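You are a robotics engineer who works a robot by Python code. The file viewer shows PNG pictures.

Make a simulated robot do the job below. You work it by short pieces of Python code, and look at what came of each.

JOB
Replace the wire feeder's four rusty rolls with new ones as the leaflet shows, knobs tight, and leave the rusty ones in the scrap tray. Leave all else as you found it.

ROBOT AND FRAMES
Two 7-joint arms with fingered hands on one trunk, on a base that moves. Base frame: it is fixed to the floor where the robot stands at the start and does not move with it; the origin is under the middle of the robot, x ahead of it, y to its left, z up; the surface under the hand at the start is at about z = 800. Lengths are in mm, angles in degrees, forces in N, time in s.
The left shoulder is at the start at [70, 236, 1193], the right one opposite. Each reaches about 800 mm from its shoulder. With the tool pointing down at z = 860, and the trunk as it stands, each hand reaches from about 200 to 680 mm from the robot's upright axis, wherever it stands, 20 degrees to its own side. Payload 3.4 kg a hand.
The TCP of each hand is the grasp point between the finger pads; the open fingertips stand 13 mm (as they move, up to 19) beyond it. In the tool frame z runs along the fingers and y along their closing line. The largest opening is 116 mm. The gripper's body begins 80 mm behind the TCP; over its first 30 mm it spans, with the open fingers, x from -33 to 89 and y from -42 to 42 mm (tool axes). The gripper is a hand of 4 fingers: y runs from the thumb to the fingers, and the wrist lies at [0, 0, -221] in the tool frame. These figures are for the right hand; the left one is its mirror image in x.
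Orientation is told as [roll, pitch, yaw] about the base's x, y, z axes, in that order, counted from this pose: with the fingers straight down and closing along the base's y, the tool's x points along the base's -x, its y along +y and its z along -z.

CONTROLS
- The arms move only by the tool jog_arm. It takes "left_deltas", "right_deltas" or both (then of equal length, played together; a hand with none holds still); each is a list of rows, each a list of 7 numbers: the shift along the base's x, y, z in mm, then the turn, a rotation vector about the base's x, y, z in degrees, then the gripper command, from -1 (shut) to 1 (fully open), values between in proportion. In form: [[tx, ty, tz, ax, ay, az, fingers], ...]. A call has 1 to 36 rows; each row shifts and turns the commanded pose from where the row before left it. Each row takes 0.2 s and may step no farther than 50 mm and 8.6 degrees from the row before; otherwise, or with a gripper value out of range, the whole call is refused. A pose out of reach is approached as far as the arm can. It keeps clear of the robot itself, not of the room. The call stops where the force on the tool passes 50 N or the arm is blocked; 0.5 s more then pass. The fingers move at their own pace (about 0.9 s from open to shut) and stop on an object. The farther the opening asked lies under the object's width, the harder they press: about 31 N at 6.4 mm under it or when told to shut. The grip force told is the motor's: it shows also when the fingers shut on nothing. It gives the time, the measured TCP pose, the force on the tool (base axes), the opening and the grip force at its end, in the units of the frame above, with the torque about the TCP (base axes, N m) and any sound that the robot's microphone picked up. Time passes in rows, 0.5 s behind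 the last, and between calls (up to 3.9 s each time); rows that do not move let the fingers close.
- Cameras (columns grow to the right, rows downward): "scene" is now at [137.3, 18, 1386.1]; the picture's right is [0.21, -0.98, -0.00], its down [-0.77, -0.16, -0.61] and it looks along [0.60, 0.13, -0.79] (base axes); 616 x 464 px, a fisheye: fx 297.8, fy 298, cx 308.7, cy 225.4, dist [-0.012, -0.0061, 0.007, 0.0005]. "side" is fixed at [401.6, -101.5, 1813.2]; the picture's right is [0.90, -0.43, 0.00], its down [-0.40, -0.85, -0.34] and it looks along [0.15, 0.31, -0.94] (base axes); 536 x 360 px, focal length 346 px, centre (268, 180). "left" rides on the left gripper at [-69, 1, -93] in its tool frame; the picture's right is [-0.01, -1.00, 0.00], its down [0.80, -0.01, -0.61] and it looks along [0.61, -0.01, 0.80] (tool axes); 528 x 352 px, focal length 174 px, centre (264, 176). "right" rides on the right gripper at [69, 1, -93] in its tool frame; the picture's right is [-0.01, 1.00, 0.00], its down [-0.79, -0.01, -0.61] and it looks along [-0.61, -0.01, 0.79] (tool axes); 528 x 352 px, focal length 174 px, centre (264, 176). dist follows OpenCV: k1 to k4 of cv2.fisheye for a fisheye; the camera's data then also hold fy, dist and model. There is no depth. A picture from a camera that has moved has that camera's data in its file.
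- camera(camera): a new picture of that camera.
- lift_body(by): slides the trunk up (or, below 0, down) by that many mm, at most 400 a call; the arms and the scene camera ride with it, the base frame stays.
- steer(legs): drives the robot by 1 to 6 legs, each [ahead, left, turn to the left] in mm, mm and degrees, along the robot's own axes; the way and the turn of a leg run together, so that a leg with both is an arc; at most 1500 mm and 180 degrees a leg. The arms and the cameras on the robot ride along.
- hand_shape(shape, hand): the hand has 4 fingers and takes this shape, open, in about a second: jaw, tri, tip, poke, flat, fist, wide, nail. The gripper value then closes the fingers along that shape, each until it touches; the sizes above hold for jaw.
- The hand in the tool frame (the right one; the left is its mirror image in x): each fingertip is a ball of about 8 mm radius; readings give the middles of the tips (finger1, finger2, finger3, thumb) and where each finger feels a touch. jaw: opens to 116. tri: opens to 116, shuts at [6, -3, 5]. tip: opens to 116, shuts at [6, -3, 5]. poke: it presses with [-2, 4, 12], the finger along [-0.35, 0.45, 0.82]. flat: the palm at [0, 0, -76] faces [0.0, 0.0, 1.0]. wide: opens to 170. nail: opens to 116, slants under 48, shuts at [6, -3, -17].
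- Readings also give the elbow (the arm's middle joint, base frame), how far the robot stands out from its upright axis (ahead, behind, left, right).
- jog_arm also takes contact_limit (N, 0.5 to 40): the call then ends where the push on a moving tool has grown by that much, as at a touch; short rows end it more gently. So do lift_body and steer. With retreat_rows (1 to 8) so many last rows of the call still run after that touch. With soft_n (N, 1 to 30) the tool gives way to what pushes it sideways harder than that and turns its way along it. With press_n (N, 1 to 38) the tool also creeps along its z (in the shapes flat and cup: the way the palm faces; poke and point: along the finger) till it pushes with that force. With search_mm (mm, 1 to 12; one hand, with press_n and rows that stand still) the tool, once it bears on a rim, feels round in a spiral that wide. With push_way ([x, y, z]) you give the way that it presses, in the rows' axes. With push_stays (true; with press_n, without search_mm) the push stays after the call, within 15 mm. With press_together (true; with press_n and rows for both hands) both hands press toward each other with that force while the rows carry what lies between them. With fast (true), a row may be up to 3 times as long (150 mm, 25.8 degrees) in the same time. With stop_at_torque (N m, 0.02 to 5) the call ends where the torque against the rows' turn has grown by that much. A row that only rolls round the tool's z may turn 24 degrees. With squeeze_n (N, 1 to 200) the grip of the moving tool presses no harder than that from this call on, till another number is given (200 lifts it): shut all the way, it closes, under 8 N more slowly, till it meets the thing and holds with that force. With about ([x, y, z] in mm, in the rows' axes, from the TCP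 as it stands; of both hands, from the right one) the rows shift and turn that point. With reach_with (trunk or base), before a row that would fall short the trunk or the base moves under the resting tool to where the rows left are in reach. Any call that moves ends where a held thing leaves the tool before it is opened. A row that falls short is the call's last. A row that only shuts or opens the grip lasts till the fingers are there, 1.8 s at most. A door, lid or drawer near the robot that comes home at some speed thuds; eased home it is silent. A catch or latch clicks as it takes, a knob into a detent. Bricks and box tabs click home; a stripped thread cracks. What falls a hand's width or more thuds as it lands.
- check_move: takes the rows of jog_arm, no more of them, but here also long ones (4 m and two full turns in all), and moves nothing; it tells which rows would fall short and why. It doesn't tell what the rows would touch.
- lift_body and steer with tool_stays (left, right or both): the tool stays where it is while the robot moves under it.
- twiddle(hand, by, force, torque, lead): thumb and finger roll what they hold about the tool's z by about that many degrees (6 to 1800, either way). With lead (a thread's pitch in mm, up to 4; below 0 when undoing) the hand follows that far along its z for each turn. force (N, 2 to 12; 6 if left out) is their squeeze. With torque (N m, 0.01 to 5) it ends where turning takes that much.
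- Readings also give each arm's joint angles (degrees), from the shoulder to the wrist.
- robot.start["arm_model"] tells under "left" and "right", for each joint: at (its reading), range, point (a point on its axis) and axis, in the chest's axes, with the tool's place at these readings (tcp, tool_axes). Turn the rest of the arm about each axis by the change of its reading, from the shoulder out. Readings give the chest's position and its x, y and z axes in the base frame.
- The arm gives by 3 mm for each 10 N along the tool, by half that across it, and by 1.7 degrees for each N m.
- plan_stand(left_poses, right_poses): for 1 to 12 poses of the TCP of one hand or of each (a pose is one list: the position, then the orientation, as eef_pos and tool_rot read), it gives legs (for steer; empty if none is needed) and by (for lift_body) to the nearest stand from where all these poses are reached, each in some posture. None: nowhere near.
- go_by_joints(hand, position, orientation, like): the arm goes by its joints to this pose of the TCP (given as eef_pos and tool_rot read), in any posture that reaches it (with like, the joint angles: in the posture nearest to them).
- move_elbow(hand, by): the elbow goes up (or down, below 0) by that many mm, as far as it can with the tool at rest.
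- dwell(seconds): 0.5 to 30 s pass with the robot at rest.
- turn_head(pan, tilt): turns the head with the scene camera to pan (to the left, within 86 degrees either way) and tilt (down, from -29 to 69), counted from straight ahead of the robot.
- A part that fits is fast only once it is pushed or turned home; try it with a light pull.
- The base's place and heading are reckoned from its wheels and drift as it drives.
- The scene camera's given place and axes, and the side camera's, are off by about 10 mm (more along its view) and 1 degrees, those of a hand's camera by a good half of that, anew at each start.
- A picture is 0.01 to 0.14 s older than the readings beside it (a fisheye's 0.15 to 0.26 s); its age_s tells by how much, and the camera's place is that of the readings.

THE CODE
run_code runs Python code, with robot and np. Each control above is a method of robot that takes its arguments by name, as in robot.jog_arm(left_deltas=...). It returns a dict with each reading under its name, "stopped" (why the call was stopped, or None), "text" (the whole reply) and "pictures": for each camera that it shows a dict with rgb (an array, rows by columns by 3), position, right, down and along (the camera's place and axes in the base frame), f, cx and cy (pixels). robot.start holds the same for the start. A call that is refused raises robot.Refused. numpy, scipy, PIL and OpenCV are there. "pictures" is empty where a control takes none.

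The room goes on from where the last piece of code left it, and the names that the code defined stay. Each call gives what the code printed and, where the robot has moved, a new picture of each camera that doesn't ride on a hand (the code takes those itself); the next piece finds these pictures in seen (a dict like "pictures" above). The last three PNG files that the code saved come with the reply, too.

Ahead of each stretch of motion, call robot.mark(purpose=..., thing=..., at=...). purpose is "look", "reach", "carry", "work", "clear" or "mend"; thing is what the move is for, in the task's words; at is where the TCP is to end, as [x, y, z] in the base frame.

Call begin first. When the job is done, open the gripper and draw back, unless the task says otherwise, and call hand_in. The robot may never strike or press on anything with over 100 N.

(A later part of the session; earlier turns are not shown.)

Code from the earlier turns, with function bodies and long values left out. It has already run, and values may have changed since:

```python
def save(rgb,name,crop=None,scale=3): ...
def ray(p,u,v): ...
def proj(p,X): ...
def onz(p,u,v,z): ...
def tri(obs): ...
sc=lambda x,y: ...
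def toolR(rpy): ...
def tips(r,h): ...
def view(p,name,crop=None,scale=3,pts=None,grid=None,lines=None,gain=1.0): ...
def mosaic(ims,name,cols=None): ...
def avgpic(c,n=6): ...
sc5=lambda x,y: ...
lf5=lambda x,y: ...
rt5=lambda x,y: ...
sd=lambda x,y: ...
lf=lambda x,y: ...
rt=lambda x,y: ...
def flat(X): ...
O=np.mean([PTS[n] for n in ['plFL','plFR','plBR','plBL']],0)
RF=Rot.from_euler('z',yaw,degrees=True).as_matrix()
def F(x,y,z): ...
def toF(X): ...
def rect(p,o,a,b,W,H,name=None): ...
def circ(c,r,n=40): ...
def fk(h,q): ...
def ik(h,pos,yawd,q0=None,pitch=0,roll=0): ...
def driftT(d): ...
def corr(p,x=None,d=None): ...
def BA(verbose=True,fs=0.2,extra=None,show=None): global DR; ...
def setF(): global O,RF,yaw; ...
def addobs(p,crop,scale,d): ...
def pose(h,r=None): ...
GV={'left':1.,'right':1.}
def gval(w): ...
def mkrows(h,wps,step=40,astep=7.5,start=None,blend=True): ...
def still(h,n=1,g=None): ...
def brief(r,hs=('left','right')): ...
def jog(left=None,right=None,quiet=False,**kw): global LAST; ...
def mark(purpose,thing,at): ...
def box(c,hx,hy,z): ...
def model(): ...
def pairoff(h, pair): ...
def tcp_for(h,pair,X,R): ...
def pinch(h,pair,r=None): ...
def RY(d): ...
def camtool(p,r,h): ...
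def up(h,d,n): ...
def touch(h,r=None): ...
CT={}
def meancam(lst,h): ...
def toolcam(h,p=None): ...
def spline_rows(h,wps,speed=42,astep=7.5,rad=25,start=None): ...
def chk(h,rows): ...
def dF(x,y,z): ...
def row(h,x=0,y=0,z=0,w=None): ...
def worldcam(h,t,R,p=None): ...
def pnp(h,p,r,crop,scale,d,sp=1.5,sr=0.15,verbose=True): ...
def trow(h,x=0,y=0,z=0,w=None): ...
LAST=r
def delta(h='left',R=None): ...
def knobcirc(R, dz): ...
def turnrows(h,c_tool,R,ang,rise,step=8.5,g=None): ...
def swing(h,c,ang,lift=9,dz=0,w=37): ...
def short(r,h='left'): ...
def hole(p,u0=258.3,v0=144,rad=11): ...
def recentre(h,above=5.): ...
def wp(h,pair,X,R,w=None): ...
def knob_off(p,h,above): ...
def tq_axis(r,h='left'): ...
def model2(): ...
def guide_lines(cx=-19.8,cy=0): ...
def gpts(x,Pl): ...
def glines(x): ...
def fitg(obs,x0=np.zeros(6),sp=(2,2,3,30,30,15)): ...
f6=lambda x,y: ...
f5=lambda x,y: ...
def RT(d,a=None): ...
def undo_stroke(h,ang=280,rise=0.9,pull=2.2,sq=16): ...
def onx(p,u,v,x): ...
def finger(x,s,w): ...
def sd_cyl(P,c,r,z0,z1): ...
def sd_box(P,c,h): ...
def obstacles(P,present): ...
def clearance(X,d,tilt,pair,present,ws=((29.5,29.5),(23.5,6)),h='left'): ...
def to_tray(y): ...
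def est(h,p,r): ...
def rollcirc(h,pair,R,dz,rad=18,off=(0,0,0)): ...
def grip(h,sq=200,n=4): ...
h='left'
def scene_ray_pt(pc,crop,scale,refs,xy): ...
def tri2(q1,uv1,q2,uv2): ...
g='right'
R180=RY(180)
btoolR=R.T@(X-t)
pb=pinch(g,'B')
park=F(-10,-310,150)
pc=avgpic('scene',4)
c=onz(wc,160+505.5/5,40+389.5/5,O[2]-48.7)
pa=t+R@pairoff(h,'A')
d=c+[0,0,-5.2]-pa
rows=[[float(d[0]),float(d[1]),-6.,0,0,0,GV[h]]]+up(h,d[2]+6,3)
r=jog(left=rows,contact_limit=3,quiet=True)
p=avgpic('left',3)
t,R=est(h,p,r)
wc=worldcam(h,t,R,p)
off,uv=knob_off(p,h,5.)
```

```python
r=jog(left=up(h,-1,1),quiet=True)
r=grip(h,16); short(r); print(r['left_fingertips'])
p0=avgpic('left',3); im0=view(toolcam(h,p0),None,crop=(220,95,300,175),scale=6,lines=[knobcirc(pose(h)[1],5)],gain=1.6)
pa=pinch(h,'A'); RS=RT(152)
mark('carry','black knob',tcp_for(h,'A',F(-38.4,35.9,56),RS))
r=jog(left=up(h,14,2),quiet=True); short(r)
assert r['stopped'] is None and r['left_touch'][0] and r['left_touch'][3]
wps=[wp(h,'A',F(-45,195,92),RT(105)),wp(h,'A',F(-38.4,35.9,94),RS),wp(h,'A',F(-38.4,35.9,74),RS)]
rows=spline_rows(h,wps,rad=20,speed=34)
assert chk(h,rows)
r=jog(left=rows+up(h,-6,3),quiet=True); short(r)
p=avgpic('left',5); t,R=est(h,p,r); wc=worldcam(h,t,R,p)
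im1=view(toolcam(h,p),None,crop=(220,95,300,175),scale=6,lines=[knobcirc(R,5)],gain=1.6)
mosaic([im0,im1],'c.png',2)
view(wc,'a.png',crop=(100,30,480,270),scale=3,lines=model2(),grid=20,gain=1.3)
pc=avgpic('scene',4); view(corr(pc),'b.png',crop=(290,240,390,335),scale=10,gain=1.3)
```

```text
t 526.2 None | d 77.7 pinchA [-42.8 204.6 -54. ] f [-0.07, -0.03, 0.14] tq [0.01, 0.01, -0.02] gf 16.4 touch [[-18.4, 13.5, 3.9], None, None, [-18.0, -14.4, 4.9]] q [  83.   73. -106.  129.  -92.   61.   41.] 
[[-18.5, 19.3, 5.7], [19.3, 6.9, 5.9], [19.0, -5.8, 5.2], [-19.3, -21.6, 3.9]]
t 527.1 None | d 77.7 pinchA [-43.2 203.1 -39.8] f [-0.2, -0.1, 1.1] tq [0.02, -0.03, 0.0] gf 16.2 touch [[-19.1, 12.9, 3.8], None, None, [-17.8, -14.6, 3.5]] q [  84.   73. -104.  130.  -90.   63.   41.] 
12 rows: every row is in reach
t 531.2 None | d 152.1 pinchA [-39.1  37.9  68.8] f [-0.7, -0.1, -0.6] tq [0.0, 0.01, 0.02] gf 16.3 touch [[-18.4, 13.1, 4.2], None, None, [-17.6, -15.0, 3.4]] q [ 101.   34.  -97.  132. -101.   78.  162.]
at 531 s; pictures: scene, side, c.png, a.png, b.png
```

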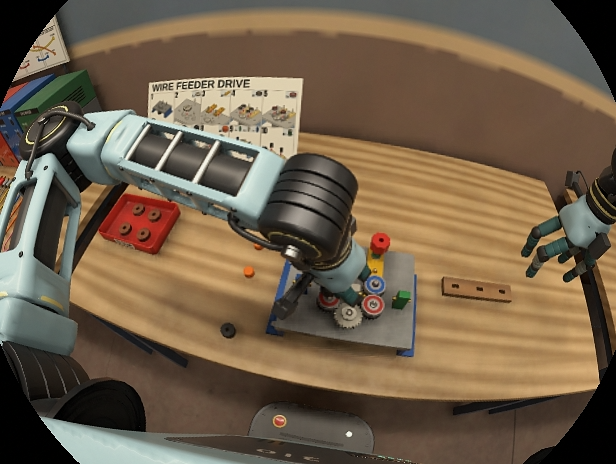

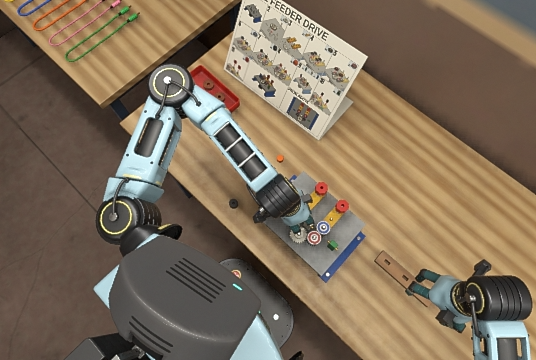

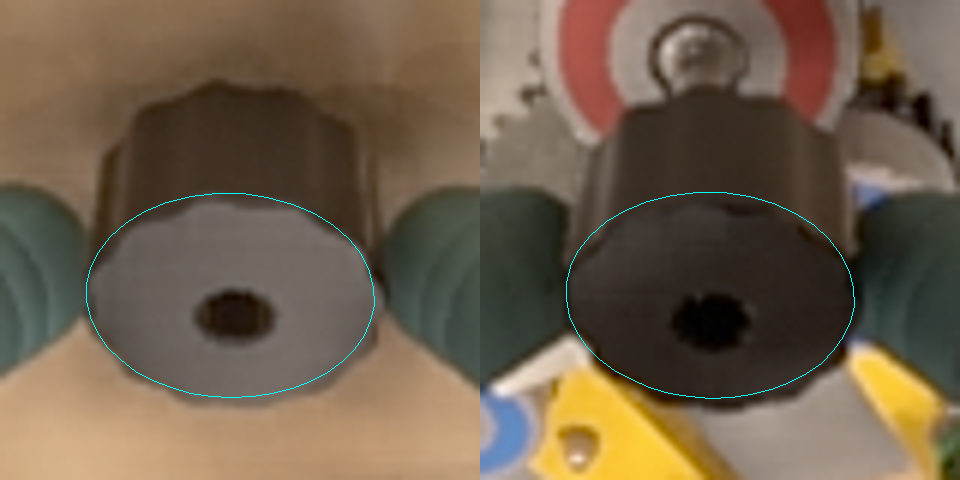

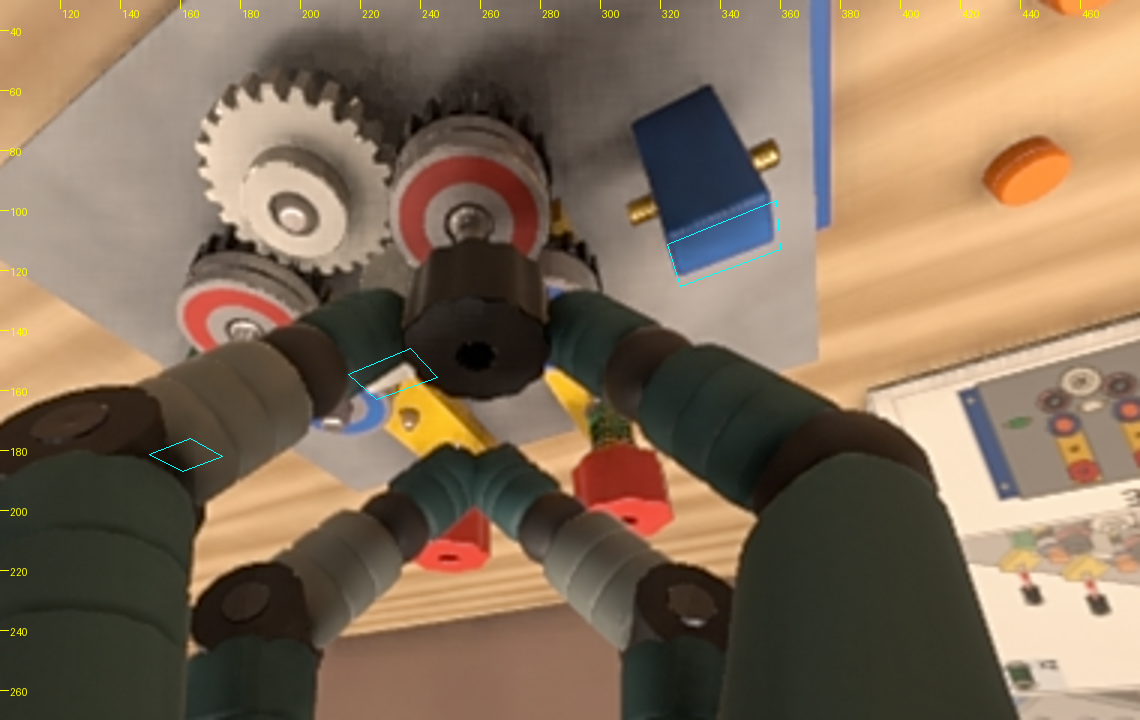

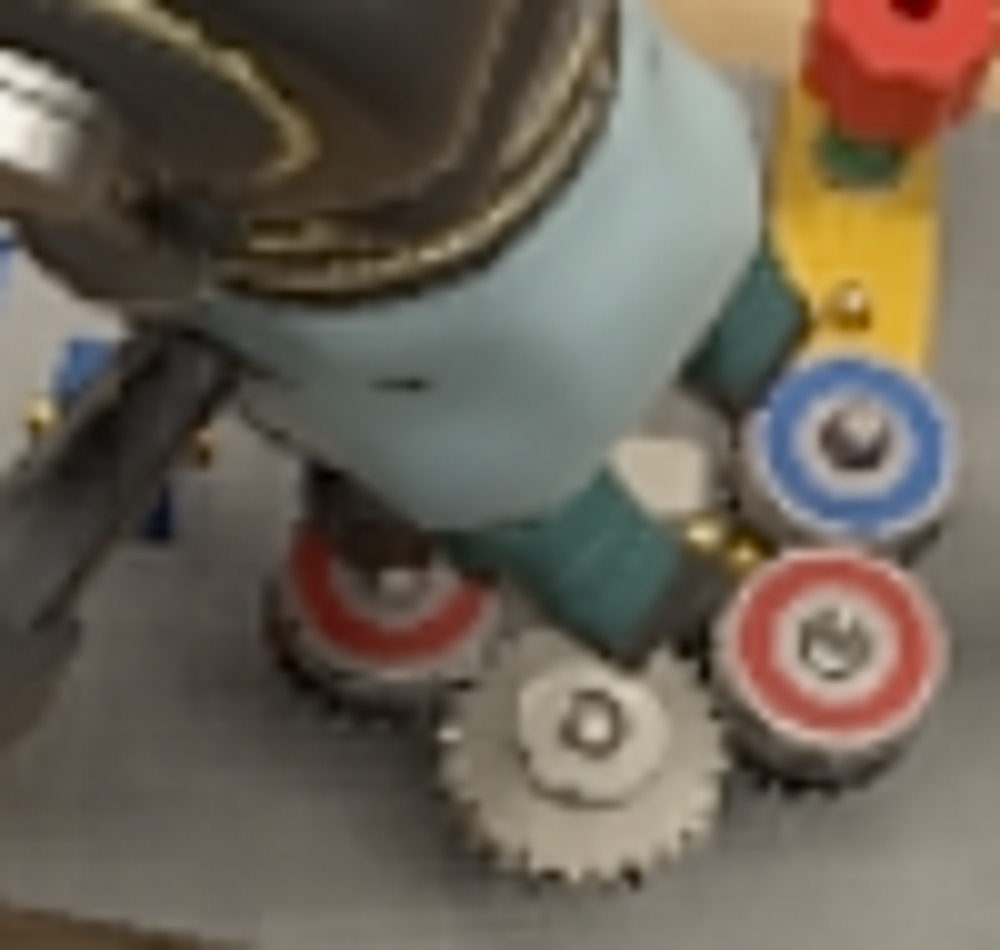

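```python
t,R=pnp(h,p,r,(100,30),3,{'gear':(294,212),(-38.4,35.9,34.3):(469,222),(-38.5,-35.8,34.3):(245,331),'pinR':(409,419),'axR':(333,421),(-25.8,73.3,0):(633,124),(-25.8,92.7,0):(710,86),'rdL':(630,520),'rdR':(448,558)},sr=0.3)
wc=worldcam(h,t,R,p); pa=t+R@pairoff(h,'A'); print(toF(pa))
for dz in (4,5,6,7):
    print(dz,toF(onz(wc,258.4,148.3,pa[2]+dz)))
k=onz(wc,258.4,148.3,pa[2]+5.5)
view(wc,'a.png',crop=(220,80,300,175),scale=9,lines=[circ(k,13.3),circ(k-[0,0,22],13.3),circ(k,3.3),circ(F(-38.4,35.9,43.8),3),circ(F(-38.4,35.9,34.3),5.5)],gain=2.2)
```

```text
read [-25.1  28.7  78.4] cam [-25.4  29.6  78.6] pnp [-23.1  29.9  79.1] rot [0.28, 17.87, 172.73] res [0.7, -0.0, 0.7, 0.3, 0.5, 0.1, -0.3, 1.6, 0.2, 0.4, -1.3, -1.3, -0.1, -2.2, -2.2, 0.6, -0.2, -0.2]
[-37.9  37.7  68.4]
4 [-35.5  36.3  72.4]
5 [-36.4  36.9  73.4]
6 [-37.3  37.4  74.4]
7 [-38.2  37.9  75.4]
at 531 s; pictures: a.png
```

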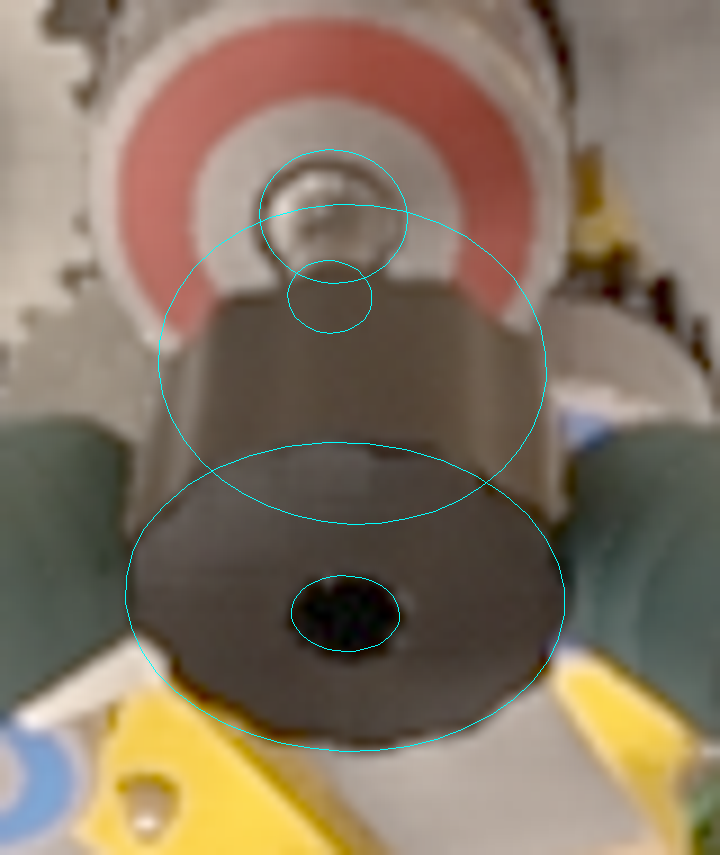

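```python
r=jog(left=[row(h,-1.8,-1.55,-2.5),row(h,0,0,-2.5)],quiet=True); short(r)
p=avgpic('left',5); t,R=est(h,p,r); wc=worldcam(h,t,R,p)
view(wc,'a.png',crop=(100,30,480,270),scale=3,grid=20,gain=1.3)
k=onz(wc,258.4,148.3,(t+R@pairoff(h,'A'))[2]+5.5)
view(wc,'b.png',crop=(220,80,300,175),scale=9,gain=2.2)
```

```text
t 531.9 None | d 152.1 pinchA [-39.2  36.2  64.9] f [0.5, 0.1, -0.3] tq [-0.02, 0.02, 0.01] gf 16.0 touch [[-19.5, 13.3, 4.3], None, None, [-18.2, -15.1, 3.3]] q [ 100.   34.  -97.  132. -102.   77.  163.]
at 532 s; pictures: scene, side, a.png, b.png
```

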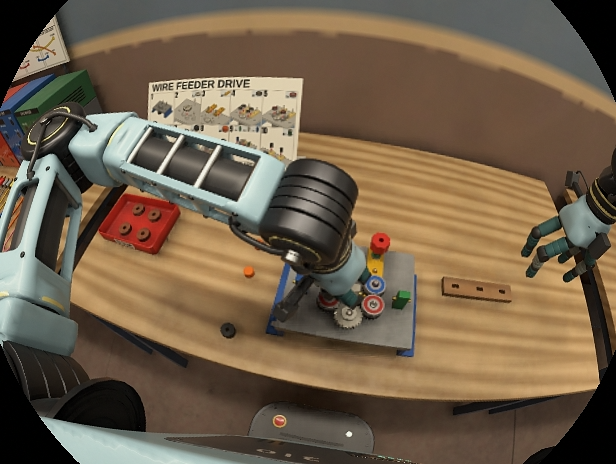

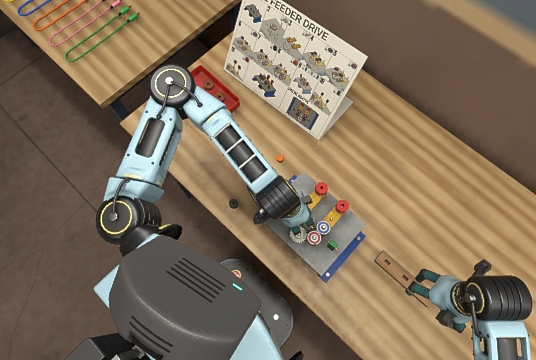

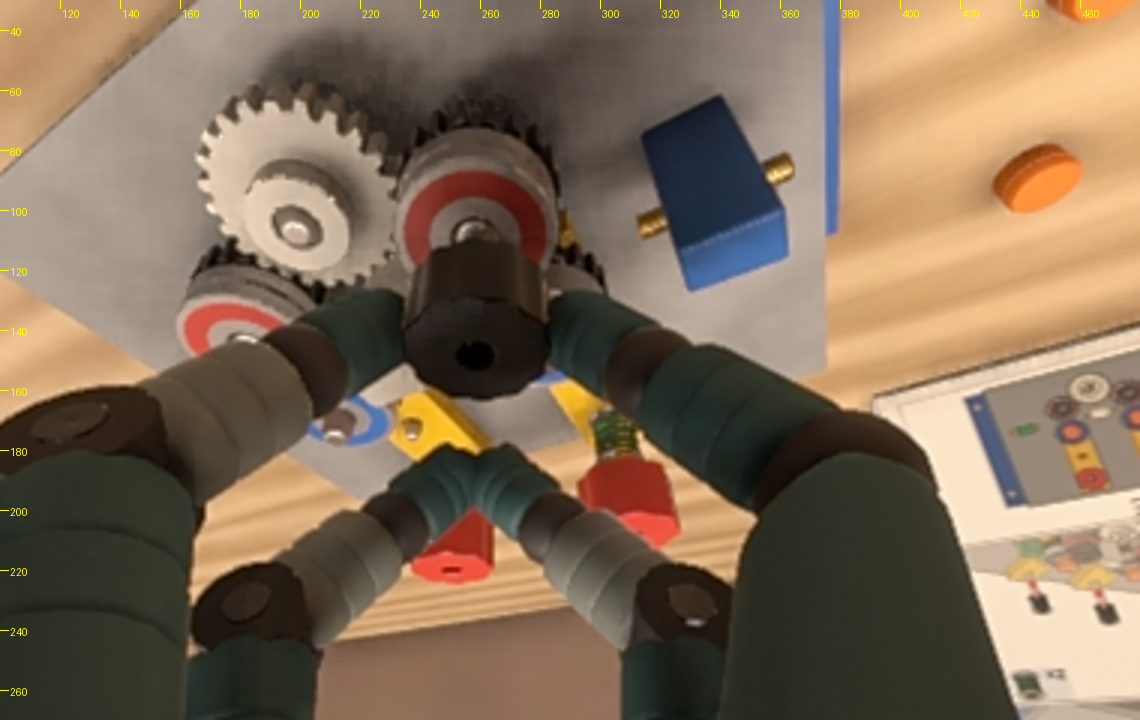

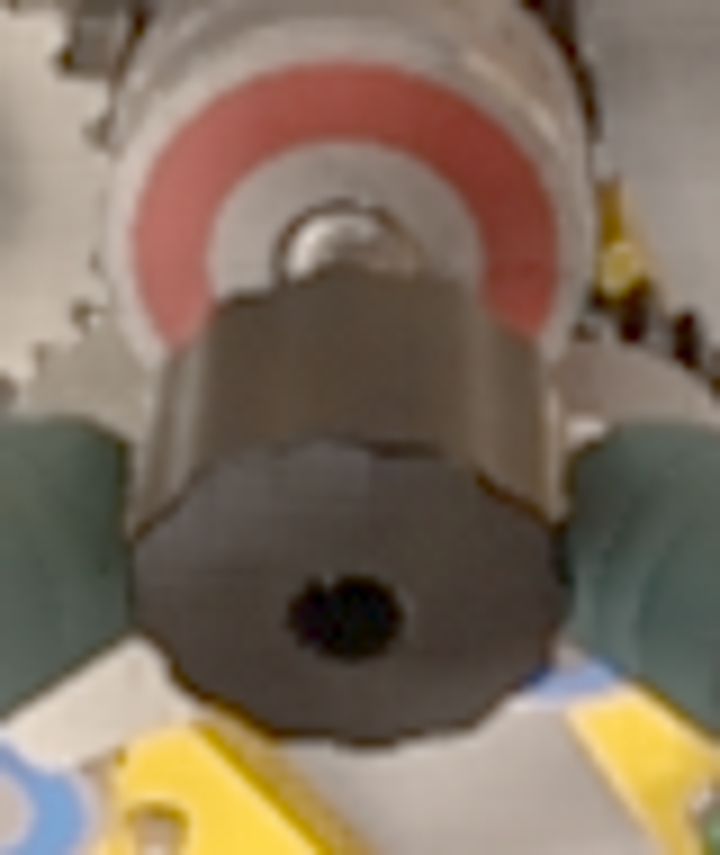

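```python
t,R=pnp(h,p,r,(100,30),3,{'gear':(297,226),(-38.4,35.9,34.3):(475.5,236),'pinR':(412,431),'axR':(335,435),(-25.8,73.3,0):(642,134),(-25.8,92.7,0):(721,96),'rdR':(452,570),(-13.8,73.3,48.2):(691,291)},sr=0.3)
wc=worldcam(h,t,R,p); pa=t+R@pairoff(h,'A'); print(toF(pa))
k=onz(wc,258.4,148.3,pa[2]+5.5); print(toF(k), toF(onz(wc,220+346/9,80+258/9,O[2]+34.3)))
```

```text
read [-25.2  27.1  74.5] cam [-26.4  27.4  74.2] pnp [-24.1  28.3  74.2] rot [0.1, 17.78, 172.7] res [0.8, -0.2, 1.1, 0.3, -0.3, 1.2, 0.5, 0.2, -1.2, -1.2, 0.0, -2.2, -0.2, -0.0, -0.6, 1.3]
[-38.9  36.1  63.6]
[-37.9  35.5  69.1] [-38.9  35.3  34.3]
at 532 s; pictures: none, as the robot has not moved
```

```python
r=jog(left=[row(h,-0.7,0,-1)]+up(h,-12,8),contact_limit=3,quiet=True); short(r)
p=avgpic('left',5); t,R=est(h,p,r); wc=worldcam(h,t,R,p); print(toF(t+R@pairoff(h,'A')))
view(wc,'a.png',crop=(100,30,480,270),scale=3,grid=20,gain=1.3)
view(toolcam(h,p),'b.png',crop=(220,80,300,175),scale=9,gain=2.2,lines=[knobcirc(R,5)])
```

```text
t 533.8 stopped in row 7 (left hand): the force on the tool changed by as much as was asked; the commanded pose now lies on the row's line, as far along as the tool got | d 152.1 pinchA [-41.2  36.2  58.9] f [-0.4, -0.4, 0.7] tq [-0.01, 0.0, 0.01] gf 15.7 touch [[-19.1, 13.6, 3.8], None, None, [-17.8, -15.3, 4.4]] q [  99.   34.  -98.  132. -103.   77.  163.] 
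[-41.2  35.4  57.9]
at 534 s; pictures: scene, side, a.png, b.png
```

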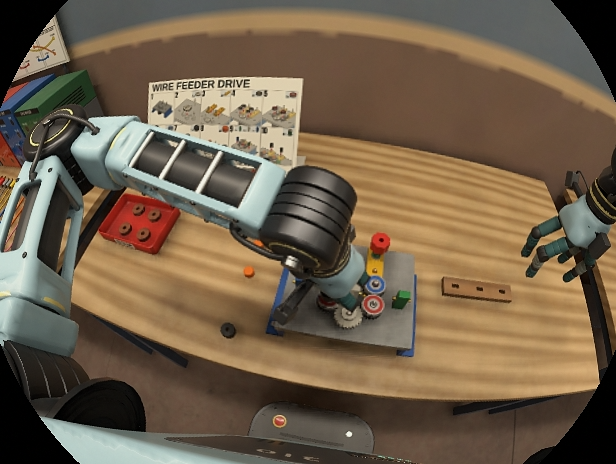

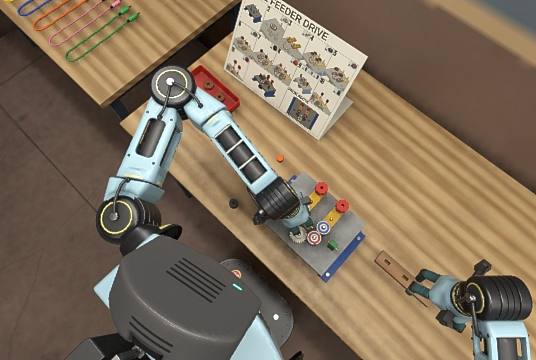

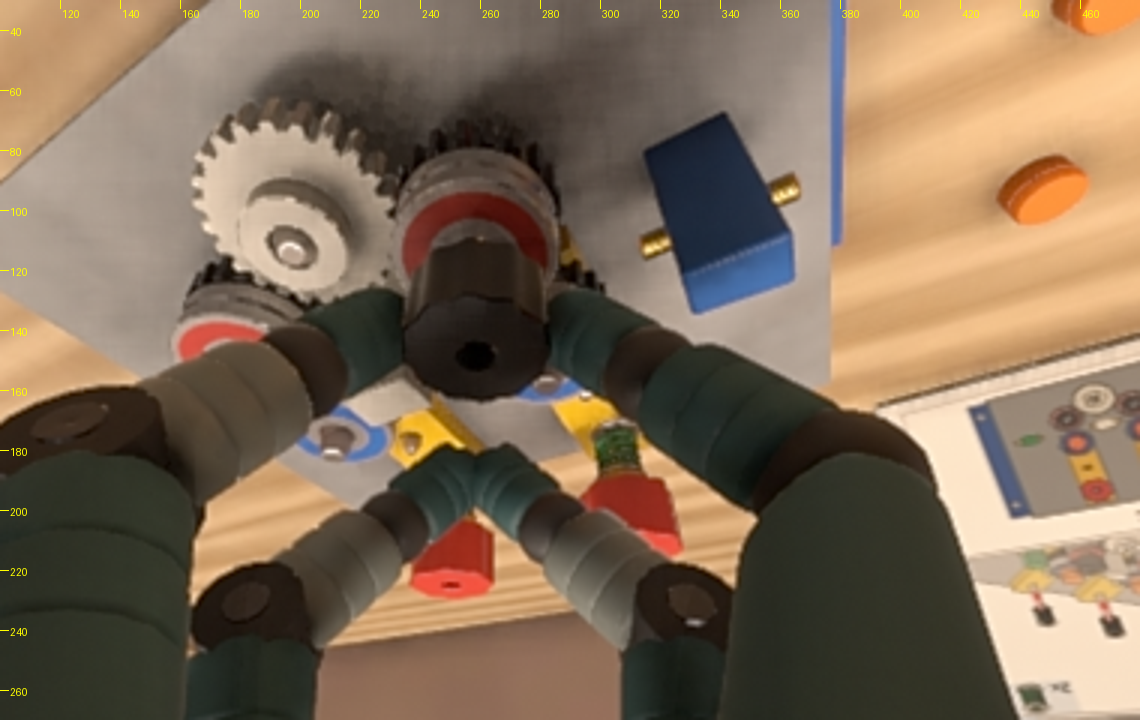

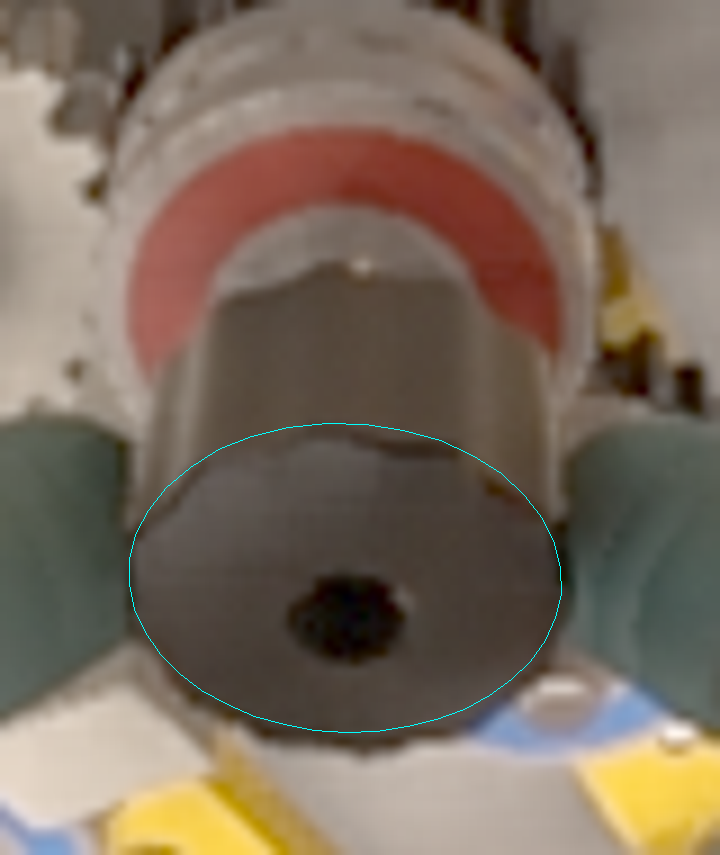

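```python
t,R=pnp(h,p,r,(100,30),3,{'gear':(293,248),'pinR':(410,443),'axR':(332,452),(-25.8,73.3,0):(644,151),(-25.8,92.7,0):(725,112),'rdR':(451,585),(-13.8,73.3,48.2):(695,314),'axL':(546,386),'pinL':(586,396)},sr=0.3)
wc=worldcam(h,t,R,p); pa=t+R@pairoff(h,'A'); print(toF(pa))
k=onz(wc,258.6,148.5,pa[2]+5.5); print(toF(k))
view(wc,'b.png',crop=(220,80,300,175),scale=9,gain=2.2,lines=[circ(F(-38.4,35.9,34.3),15.5),circ(F(-38.4,35.9,34.3),10),circ(k,13.3),circ(k-[0,0,15],13.3)])
```

```text
read [-26.6  27.7  68.3] cam [-26.2  27.5  68.7] pnp [-25.6  29.1  68.3] rot [0.16, 17.83, 172.91] res [1.1, -0.2, -0.1, 2.0, 0.7, 0.5, -0.9, -0.4, 0.2, -0.7, -0.3, 0.3, -0.7, 2.3, 0.3, -0.4, -0.0, -0.3]
[-40.4  36.8  57.7]
[-39.2  36.2  63.2]
at 534 s; pictures: b.png
```

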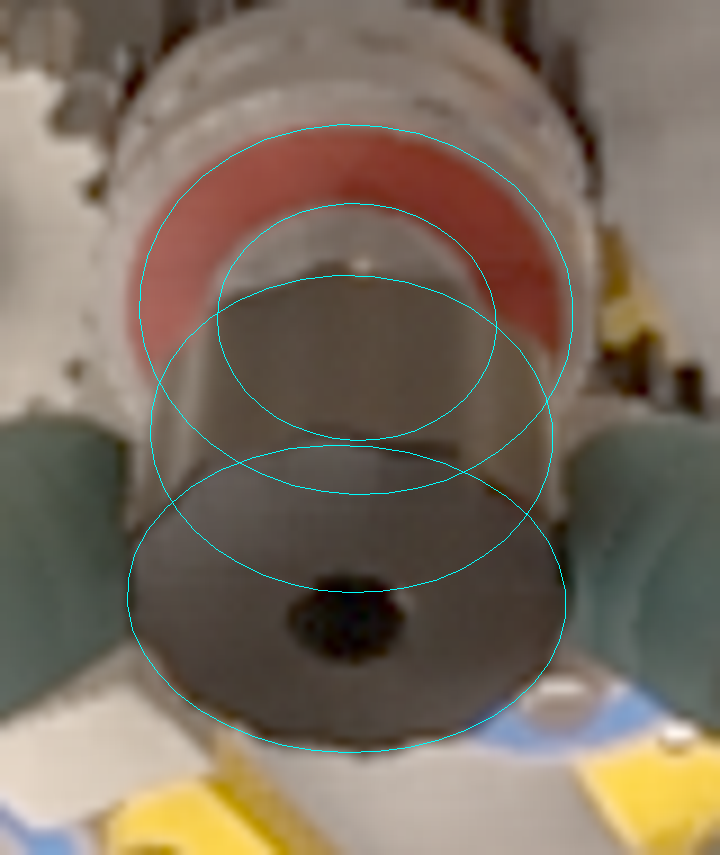

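```python
ck=R.T@(k-[0,0,5.5]-t); print(ck)
mark('work','black knob',pose(h)[0])
rows=turnrows(h,ck,pose(h)[1],-136,0)
r=jog(left=rows+still(h,2),press_n=3,push_way=[0,0,-1],stop_at_torque=0.3,quiet=True); short(r)
print(r['text'].split('\n')[-1])
p=avgpic('left',4); t,R=est(h,p,r); wc=worldcam(h,t,R,p); print(toF(t+R@ck))
view(wc,'a.png',crop=(100,0,480,240),scale=3,grid=20,gain=1.3,lines=model2())
view(toolcam(h,p),'b.png',crop=(220,80,300,175),scale=9,gain=2.2,lines=[knobcirc(R,5)])
```

```text
[-18.   -0.1   5.4]
t 537.8 None | d 15.9 pinchA [-37.2  34.6  53.1] f [-0.4, 0.36, 2.59] tq [0.01, -0.07, 0.06] gf 15.9 touch [[-18.8, 12.4, 3.8], None, None, [-18.1, -14.9, 3.9]] q [ 89.  30. -90. 111. -73.  88.   7.] 
head pan, tilt: [12.0, 51.9]
[-40.   35.9  52. ]
at 538 s; pictures: scene, side, a.png, b.png
```

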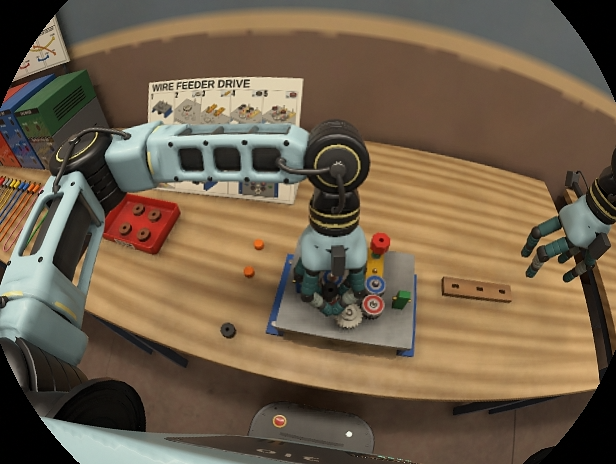

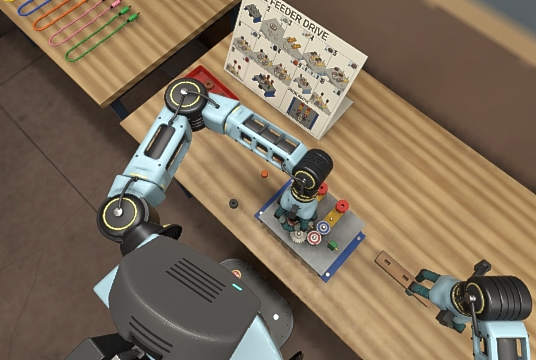

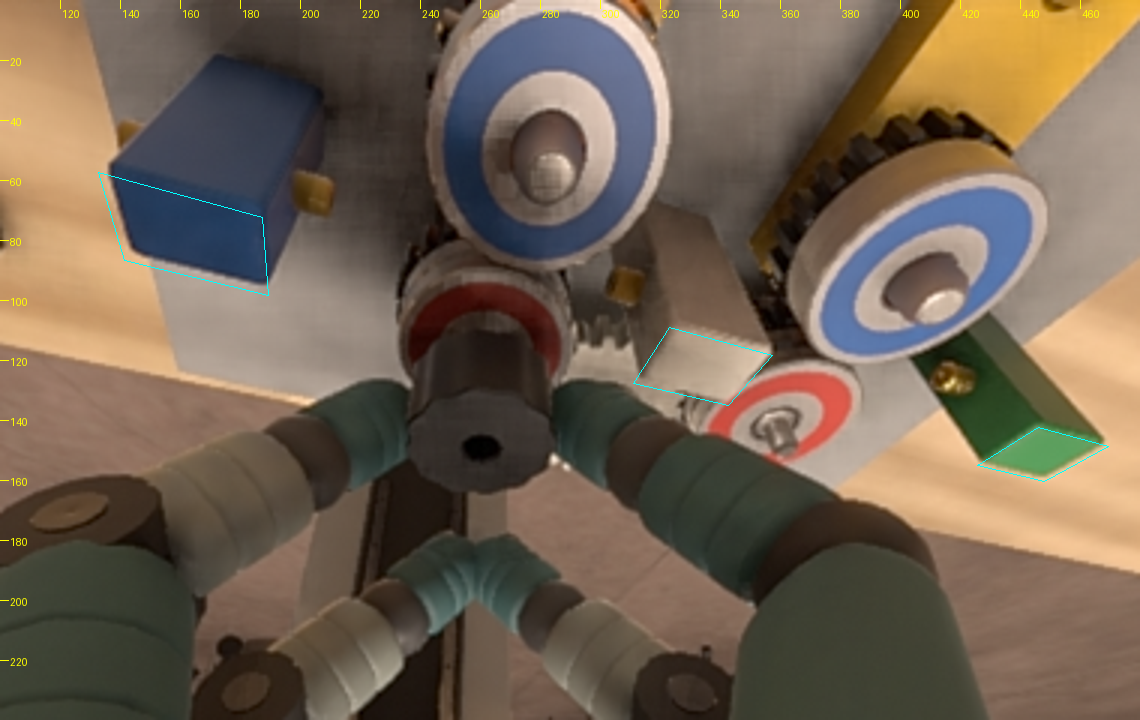

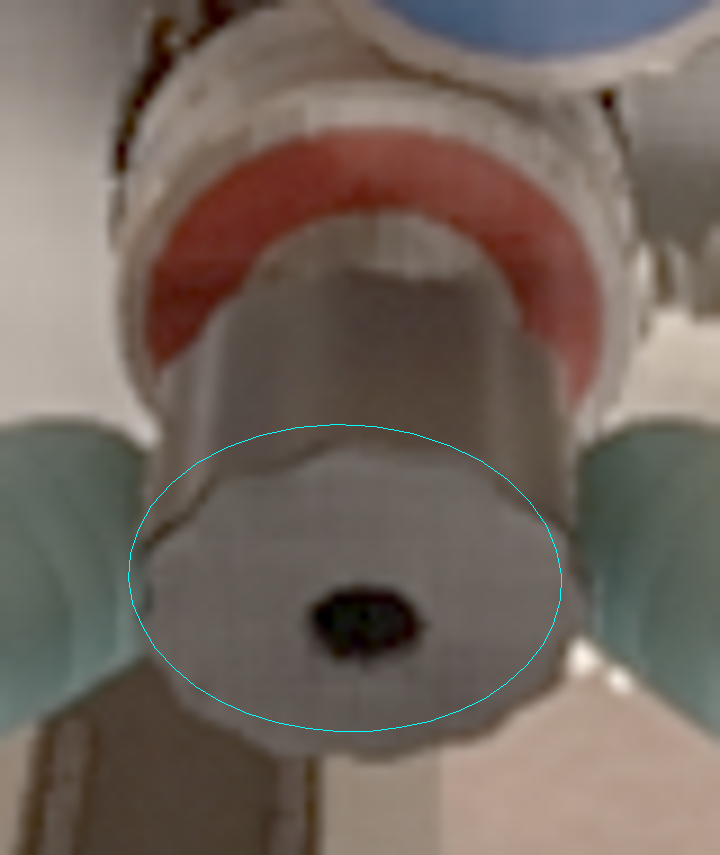

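```python
t,R=pnp(h,p,r,(100,0),3,{'axL':(548,177),'axR':(941,306),'stR':(785,449),(-13.8,73.3,48.2):(263,204),(-25.8,73.3,48.2):(268,284),(-13.8,92.7,48.2):(110,163),(-13.8,73.3,0):(321,91),(-13.8,92.7,0):(213,55),(-25.8,-73.3,48.2):(979,462),(-13.8,-73.3,48.2):(1038,426)},sr=0.3)
wc=worldcam(h,t,R,p); pa=t+R@pairoff(h,'A'); print(toF(pa))
for dz in (4.5,5.5,6.5,7.5): print(dz,toF(onz(wc,260.6,149.2,pa[2]+dz)))
k=onz(wc,260.6,149.2,pa[2]+6)
view(wc,'b.png',crop=(220,80,300,175),scale=9,gain=2.2,lines=[circ(F(-38.4,35.9,34.3),15.5),circ(F(-38.4,35.9,34.3),10),circ(k,13.3),circ(k-[0,0,15.5],13.3)])
pc=avgpic('scene',4); view(corr(pc),'a.png',crop=(290,240,390,335),scale=10,gain=1.6)
```

```text
read [-53.8  31.6  62.5] cam [-55.9  32.   62.8] pnp [-55.4  31.7  63.4] rot [0.16, 17.61, 36.45] res [-0.1, -0.7, -1.7, -1.0, 0.4, 1.6, 0.0, 1.5, 0.2, 1.3, -1.9, 0.4, 2.0, -0.8, 1.3, -1.1, -0.3, 0.4, 0.1, -0.5]
[-39.3  36.4  52.8]
4.5 [-41.8  34.5  57.3]
5.5 [-40.8  34.8  58.3]
6.5 [-39.7  35.   59.3]
7.5 [-38.7  35.3  60.3]
at 538 s; pictures: b.png, a.png
```

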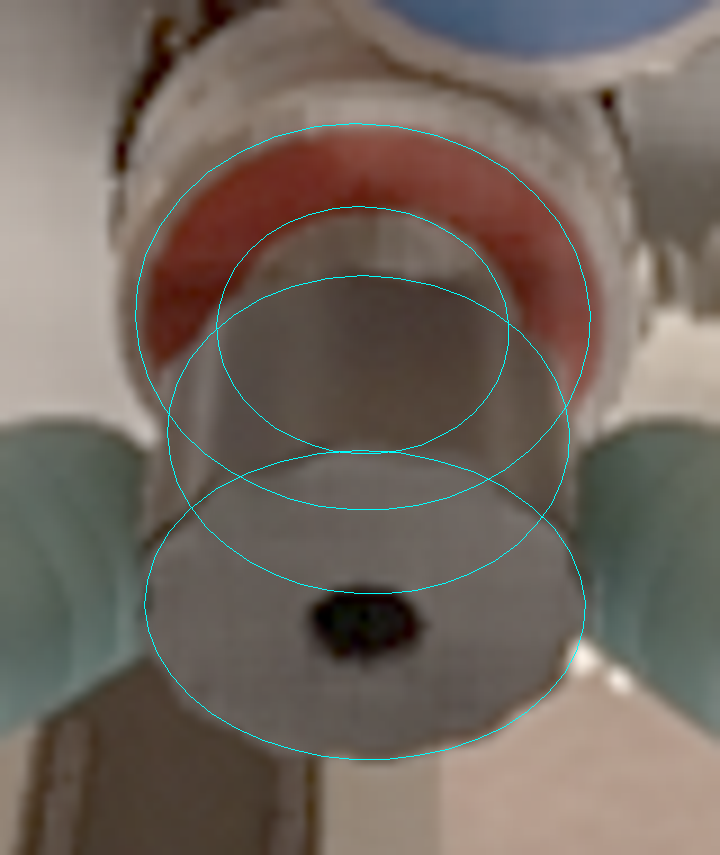

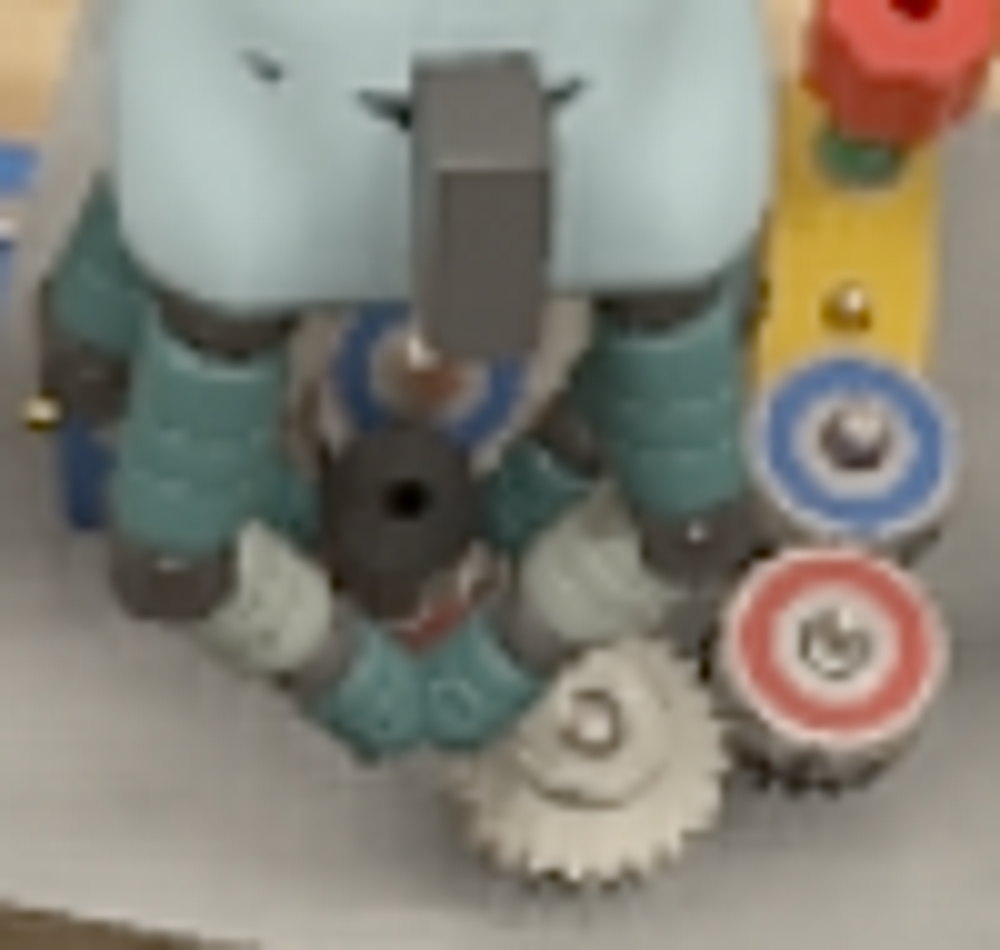

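```python
ck=pairoff(h,'A')*[1,1,0]+[0.6,-0.5,4.5]
rows=turnrows(h,ck,pose(h)[1],-140,-0.4)
r=jog(left=rows+still(h,3),stop_at_torque=0.3,quiet=True); short(r); print(tq_axis(r))
p=avgpic('left',4); t,R=est(h,p,r); wc=worldcam(h,t,R,p); print(toF(t+R@ck))
view(wc,'a.png',crop=(60,0,480,240),scale=2.7,grid=20,gain=1.3,lines=model2())
view(toolcam(h,p),'b.png',crop=(220,80,300,175),scale=6,gain=2.2,lines=[knobcirc(R,5)])
```

```text
t 541.9 None | d -124.0 pinchA [-40.4  34.3  53.4] f [4.52, 1.35, 2.15] tq [0.0, -0.05, 0.1] gf 16.5 touch [[-19.1, 13.1, 3.9], None, None, [-18.8, -13.8, 3.1]] q [  99.   18.  -99.  118.  -93.   97. -114.] 
0.03192722371597491
[-39.6  34.7  52.1]
at 542 s; pictures: scene, side, a.png, b.png
```

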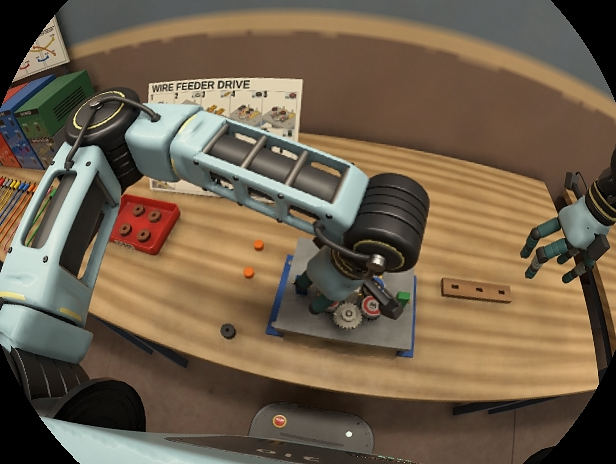

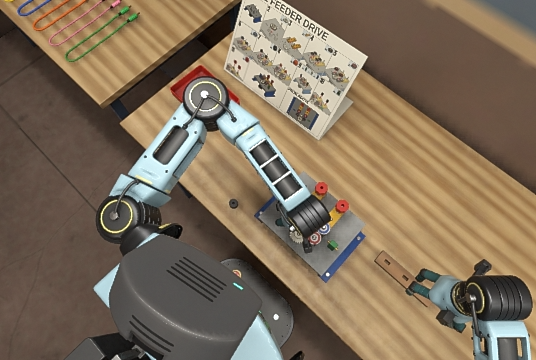

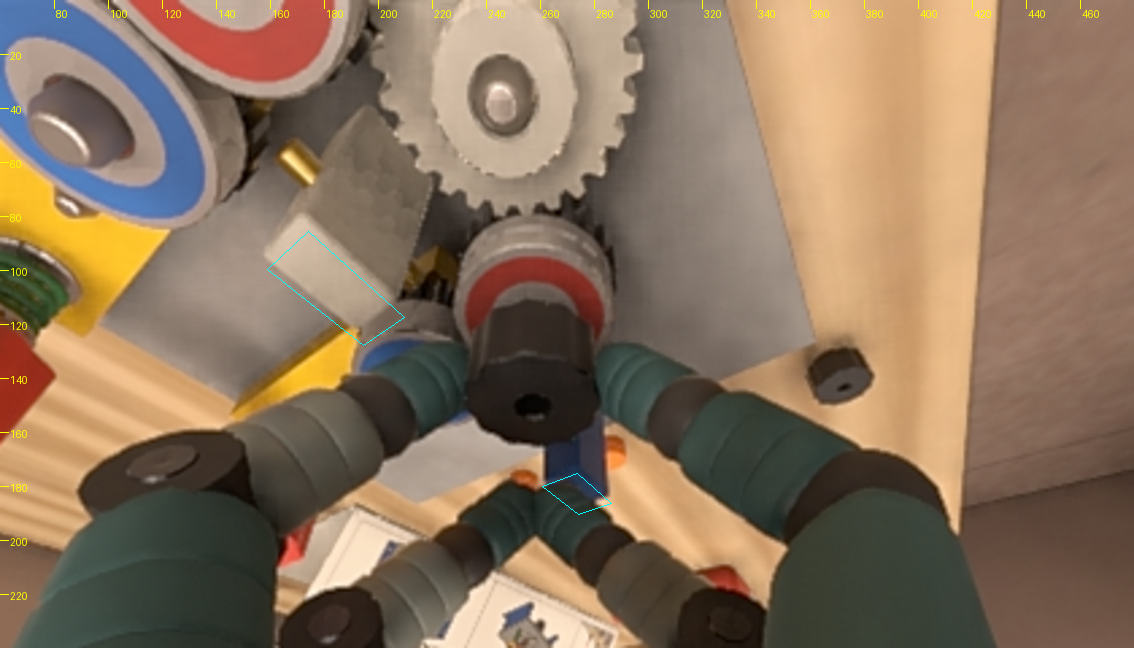

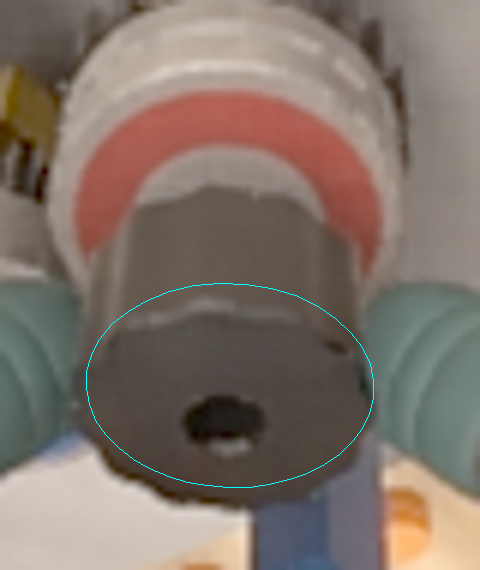

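```python
r=jog(left=[[1.2,0.4,1.0,0,0,0,GV[h]]]+up(h,2,2)+still(h,3),contact_limit=6,quiet=True); short(r)
p=avgpic('left',4); t,R=est(h,p,r); wc=worldcam(h,t,R,p); print(toF(t+R@ck))
view(toolcam(h,p),'b.png',crop=(220,80,300,175),scale=6,gain=2.2,lines=[knobcirc(R,5)])
```

```text
t 543.3 None | d -124.0 pinchA [-39.4  35.   53.9] f [0.85, -2.42, -4.21] tq [0.05, 0.01, 0.05] gf 15.8 touch [[-19.4, 12.7, 4.8], None, None, [-17.6, -14.5, 3.6]] q [  99.   18.  -99.  118.  -93.   97. -115.] 
[-38.4  35.2  53.7]
at 543 s; pictures: scene, side, b.png
```

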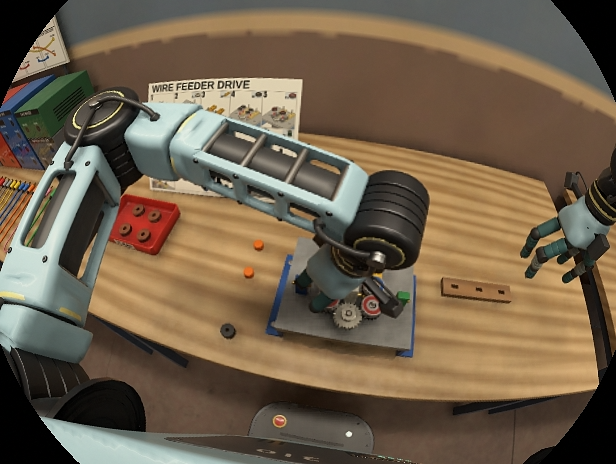

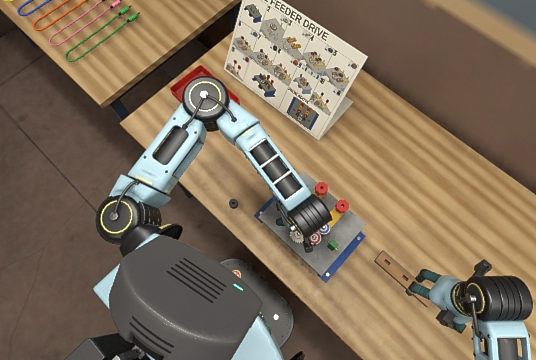

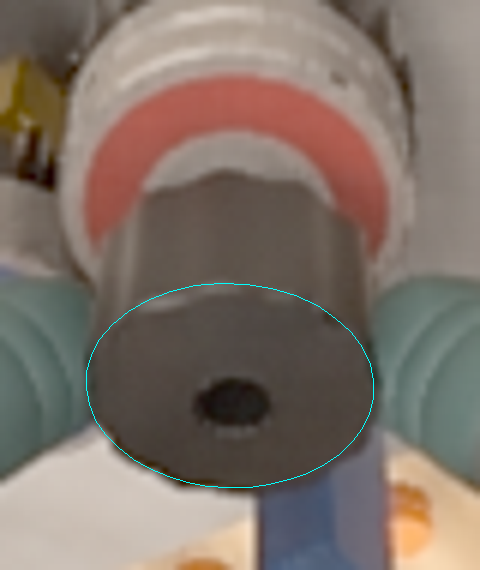

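```python
def zest(h,n=3):
    zs=[]
    for _ in range(n):
        q=robot.camera(camera=h); p=q['pictures'][h]
        A=np.stack([p['right'],p['down'],p['along']],1); Rc=A@CT[h][1].T; tc=p['position']-Rc@CT[h][0]
        zs.append(tc+Rc@pairoff(h,'A'))
    return toF((np.mean(zs,0)+pose(h)[0]+pose(h)[1]@pairoff(h,'A'))/2)
def do_stroke(h,ang,rise=-0.8,sq=16,tq=0.3,minidle=61):
    r=grip(h,sq); tc=r.get(h+'_touch'); ft=np.array(r[h+'_fingertips'])
    c=pairoff(h,'A')*[1,1,0]+[0,0,4.]
    if tc and tc[0] and tc[3]:
        m=(np.array(tc[0])+tc[3])/2; c[:2]=0.5*c[:2]+0.5*m[:2]
    print('   grip',tc,'idle z',[round(toF(x)[2],1) for x in tips(r,h)[1:3]],'z',zest(h,1))
    assert tc and tc[0] and tc[3] and min(toF(x)[2] for x in tips(r,h)[1:3])>minidle
    rows=turnrows(h,c,pose(h)[1],ang,rise)
    r=jog(**{h:rows+still(h,min(3,36-len(rows)))},stop_at_torque=tq,quiet=True); short(r,h); print('   tq axis',round(tq_axis(r),3),'z',zest(h,1))
    return r,c
def look(h,name='a.png'):
    p=avgpic(h,3); t,R=est(h,p,LAST); wc=worldcam(h,t,R,p)
    return view(wc,name,crop=(60,0,480,240),scale=2.6,gain=1.4,lines=model2())
mark('work','black knob',pose(h)[0])
r=swing(h,ck,152-delta(h),dz=0.3); short(r); print(zest(h))
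ok=recentre(h,5.); assert ok
look(h,'a.png')
r,ck=do_stroke(h,-276)
look(h,'b.png')
```

```text
t 549.3 None | d 152.0 pinchA [-37.8  35.3  54.7] f [0.6, -0.2, -0.1] tq [0.0, -0.04, -0.02] gf 0.1 touch None q [ 115.   30. -112.  132.  -98.   63.  165.] 
[-38.6  36.   54.4]
   off [ 0.1 -1.9  0. ] [255.6 147.4]
   grip [[-17.4, 12.3, 4.0], None, None, [-18.9, -14.9, 3.1]] idle z [np.float64(67.2), np.float64(66.8)] z [-38.6  33.9  54. ]
t 559.2 None | d -123.9 pinchA [-37.9  34.1  53.6] f [1.68, -0.27, 0.07] tq [0.02, -0.02, 0.09] gf 16.3 touch [[-18.2, 11.4, 3.7], None, None, [-18.4, -14.1, 3.8]] q [ 103.   18. -101.  118.  -90.   95. -115.] 
   tq axis 0.062 z [-37.3  34.   53.2]
at 559 s; pictures: scene, side, a.png, b.png
```

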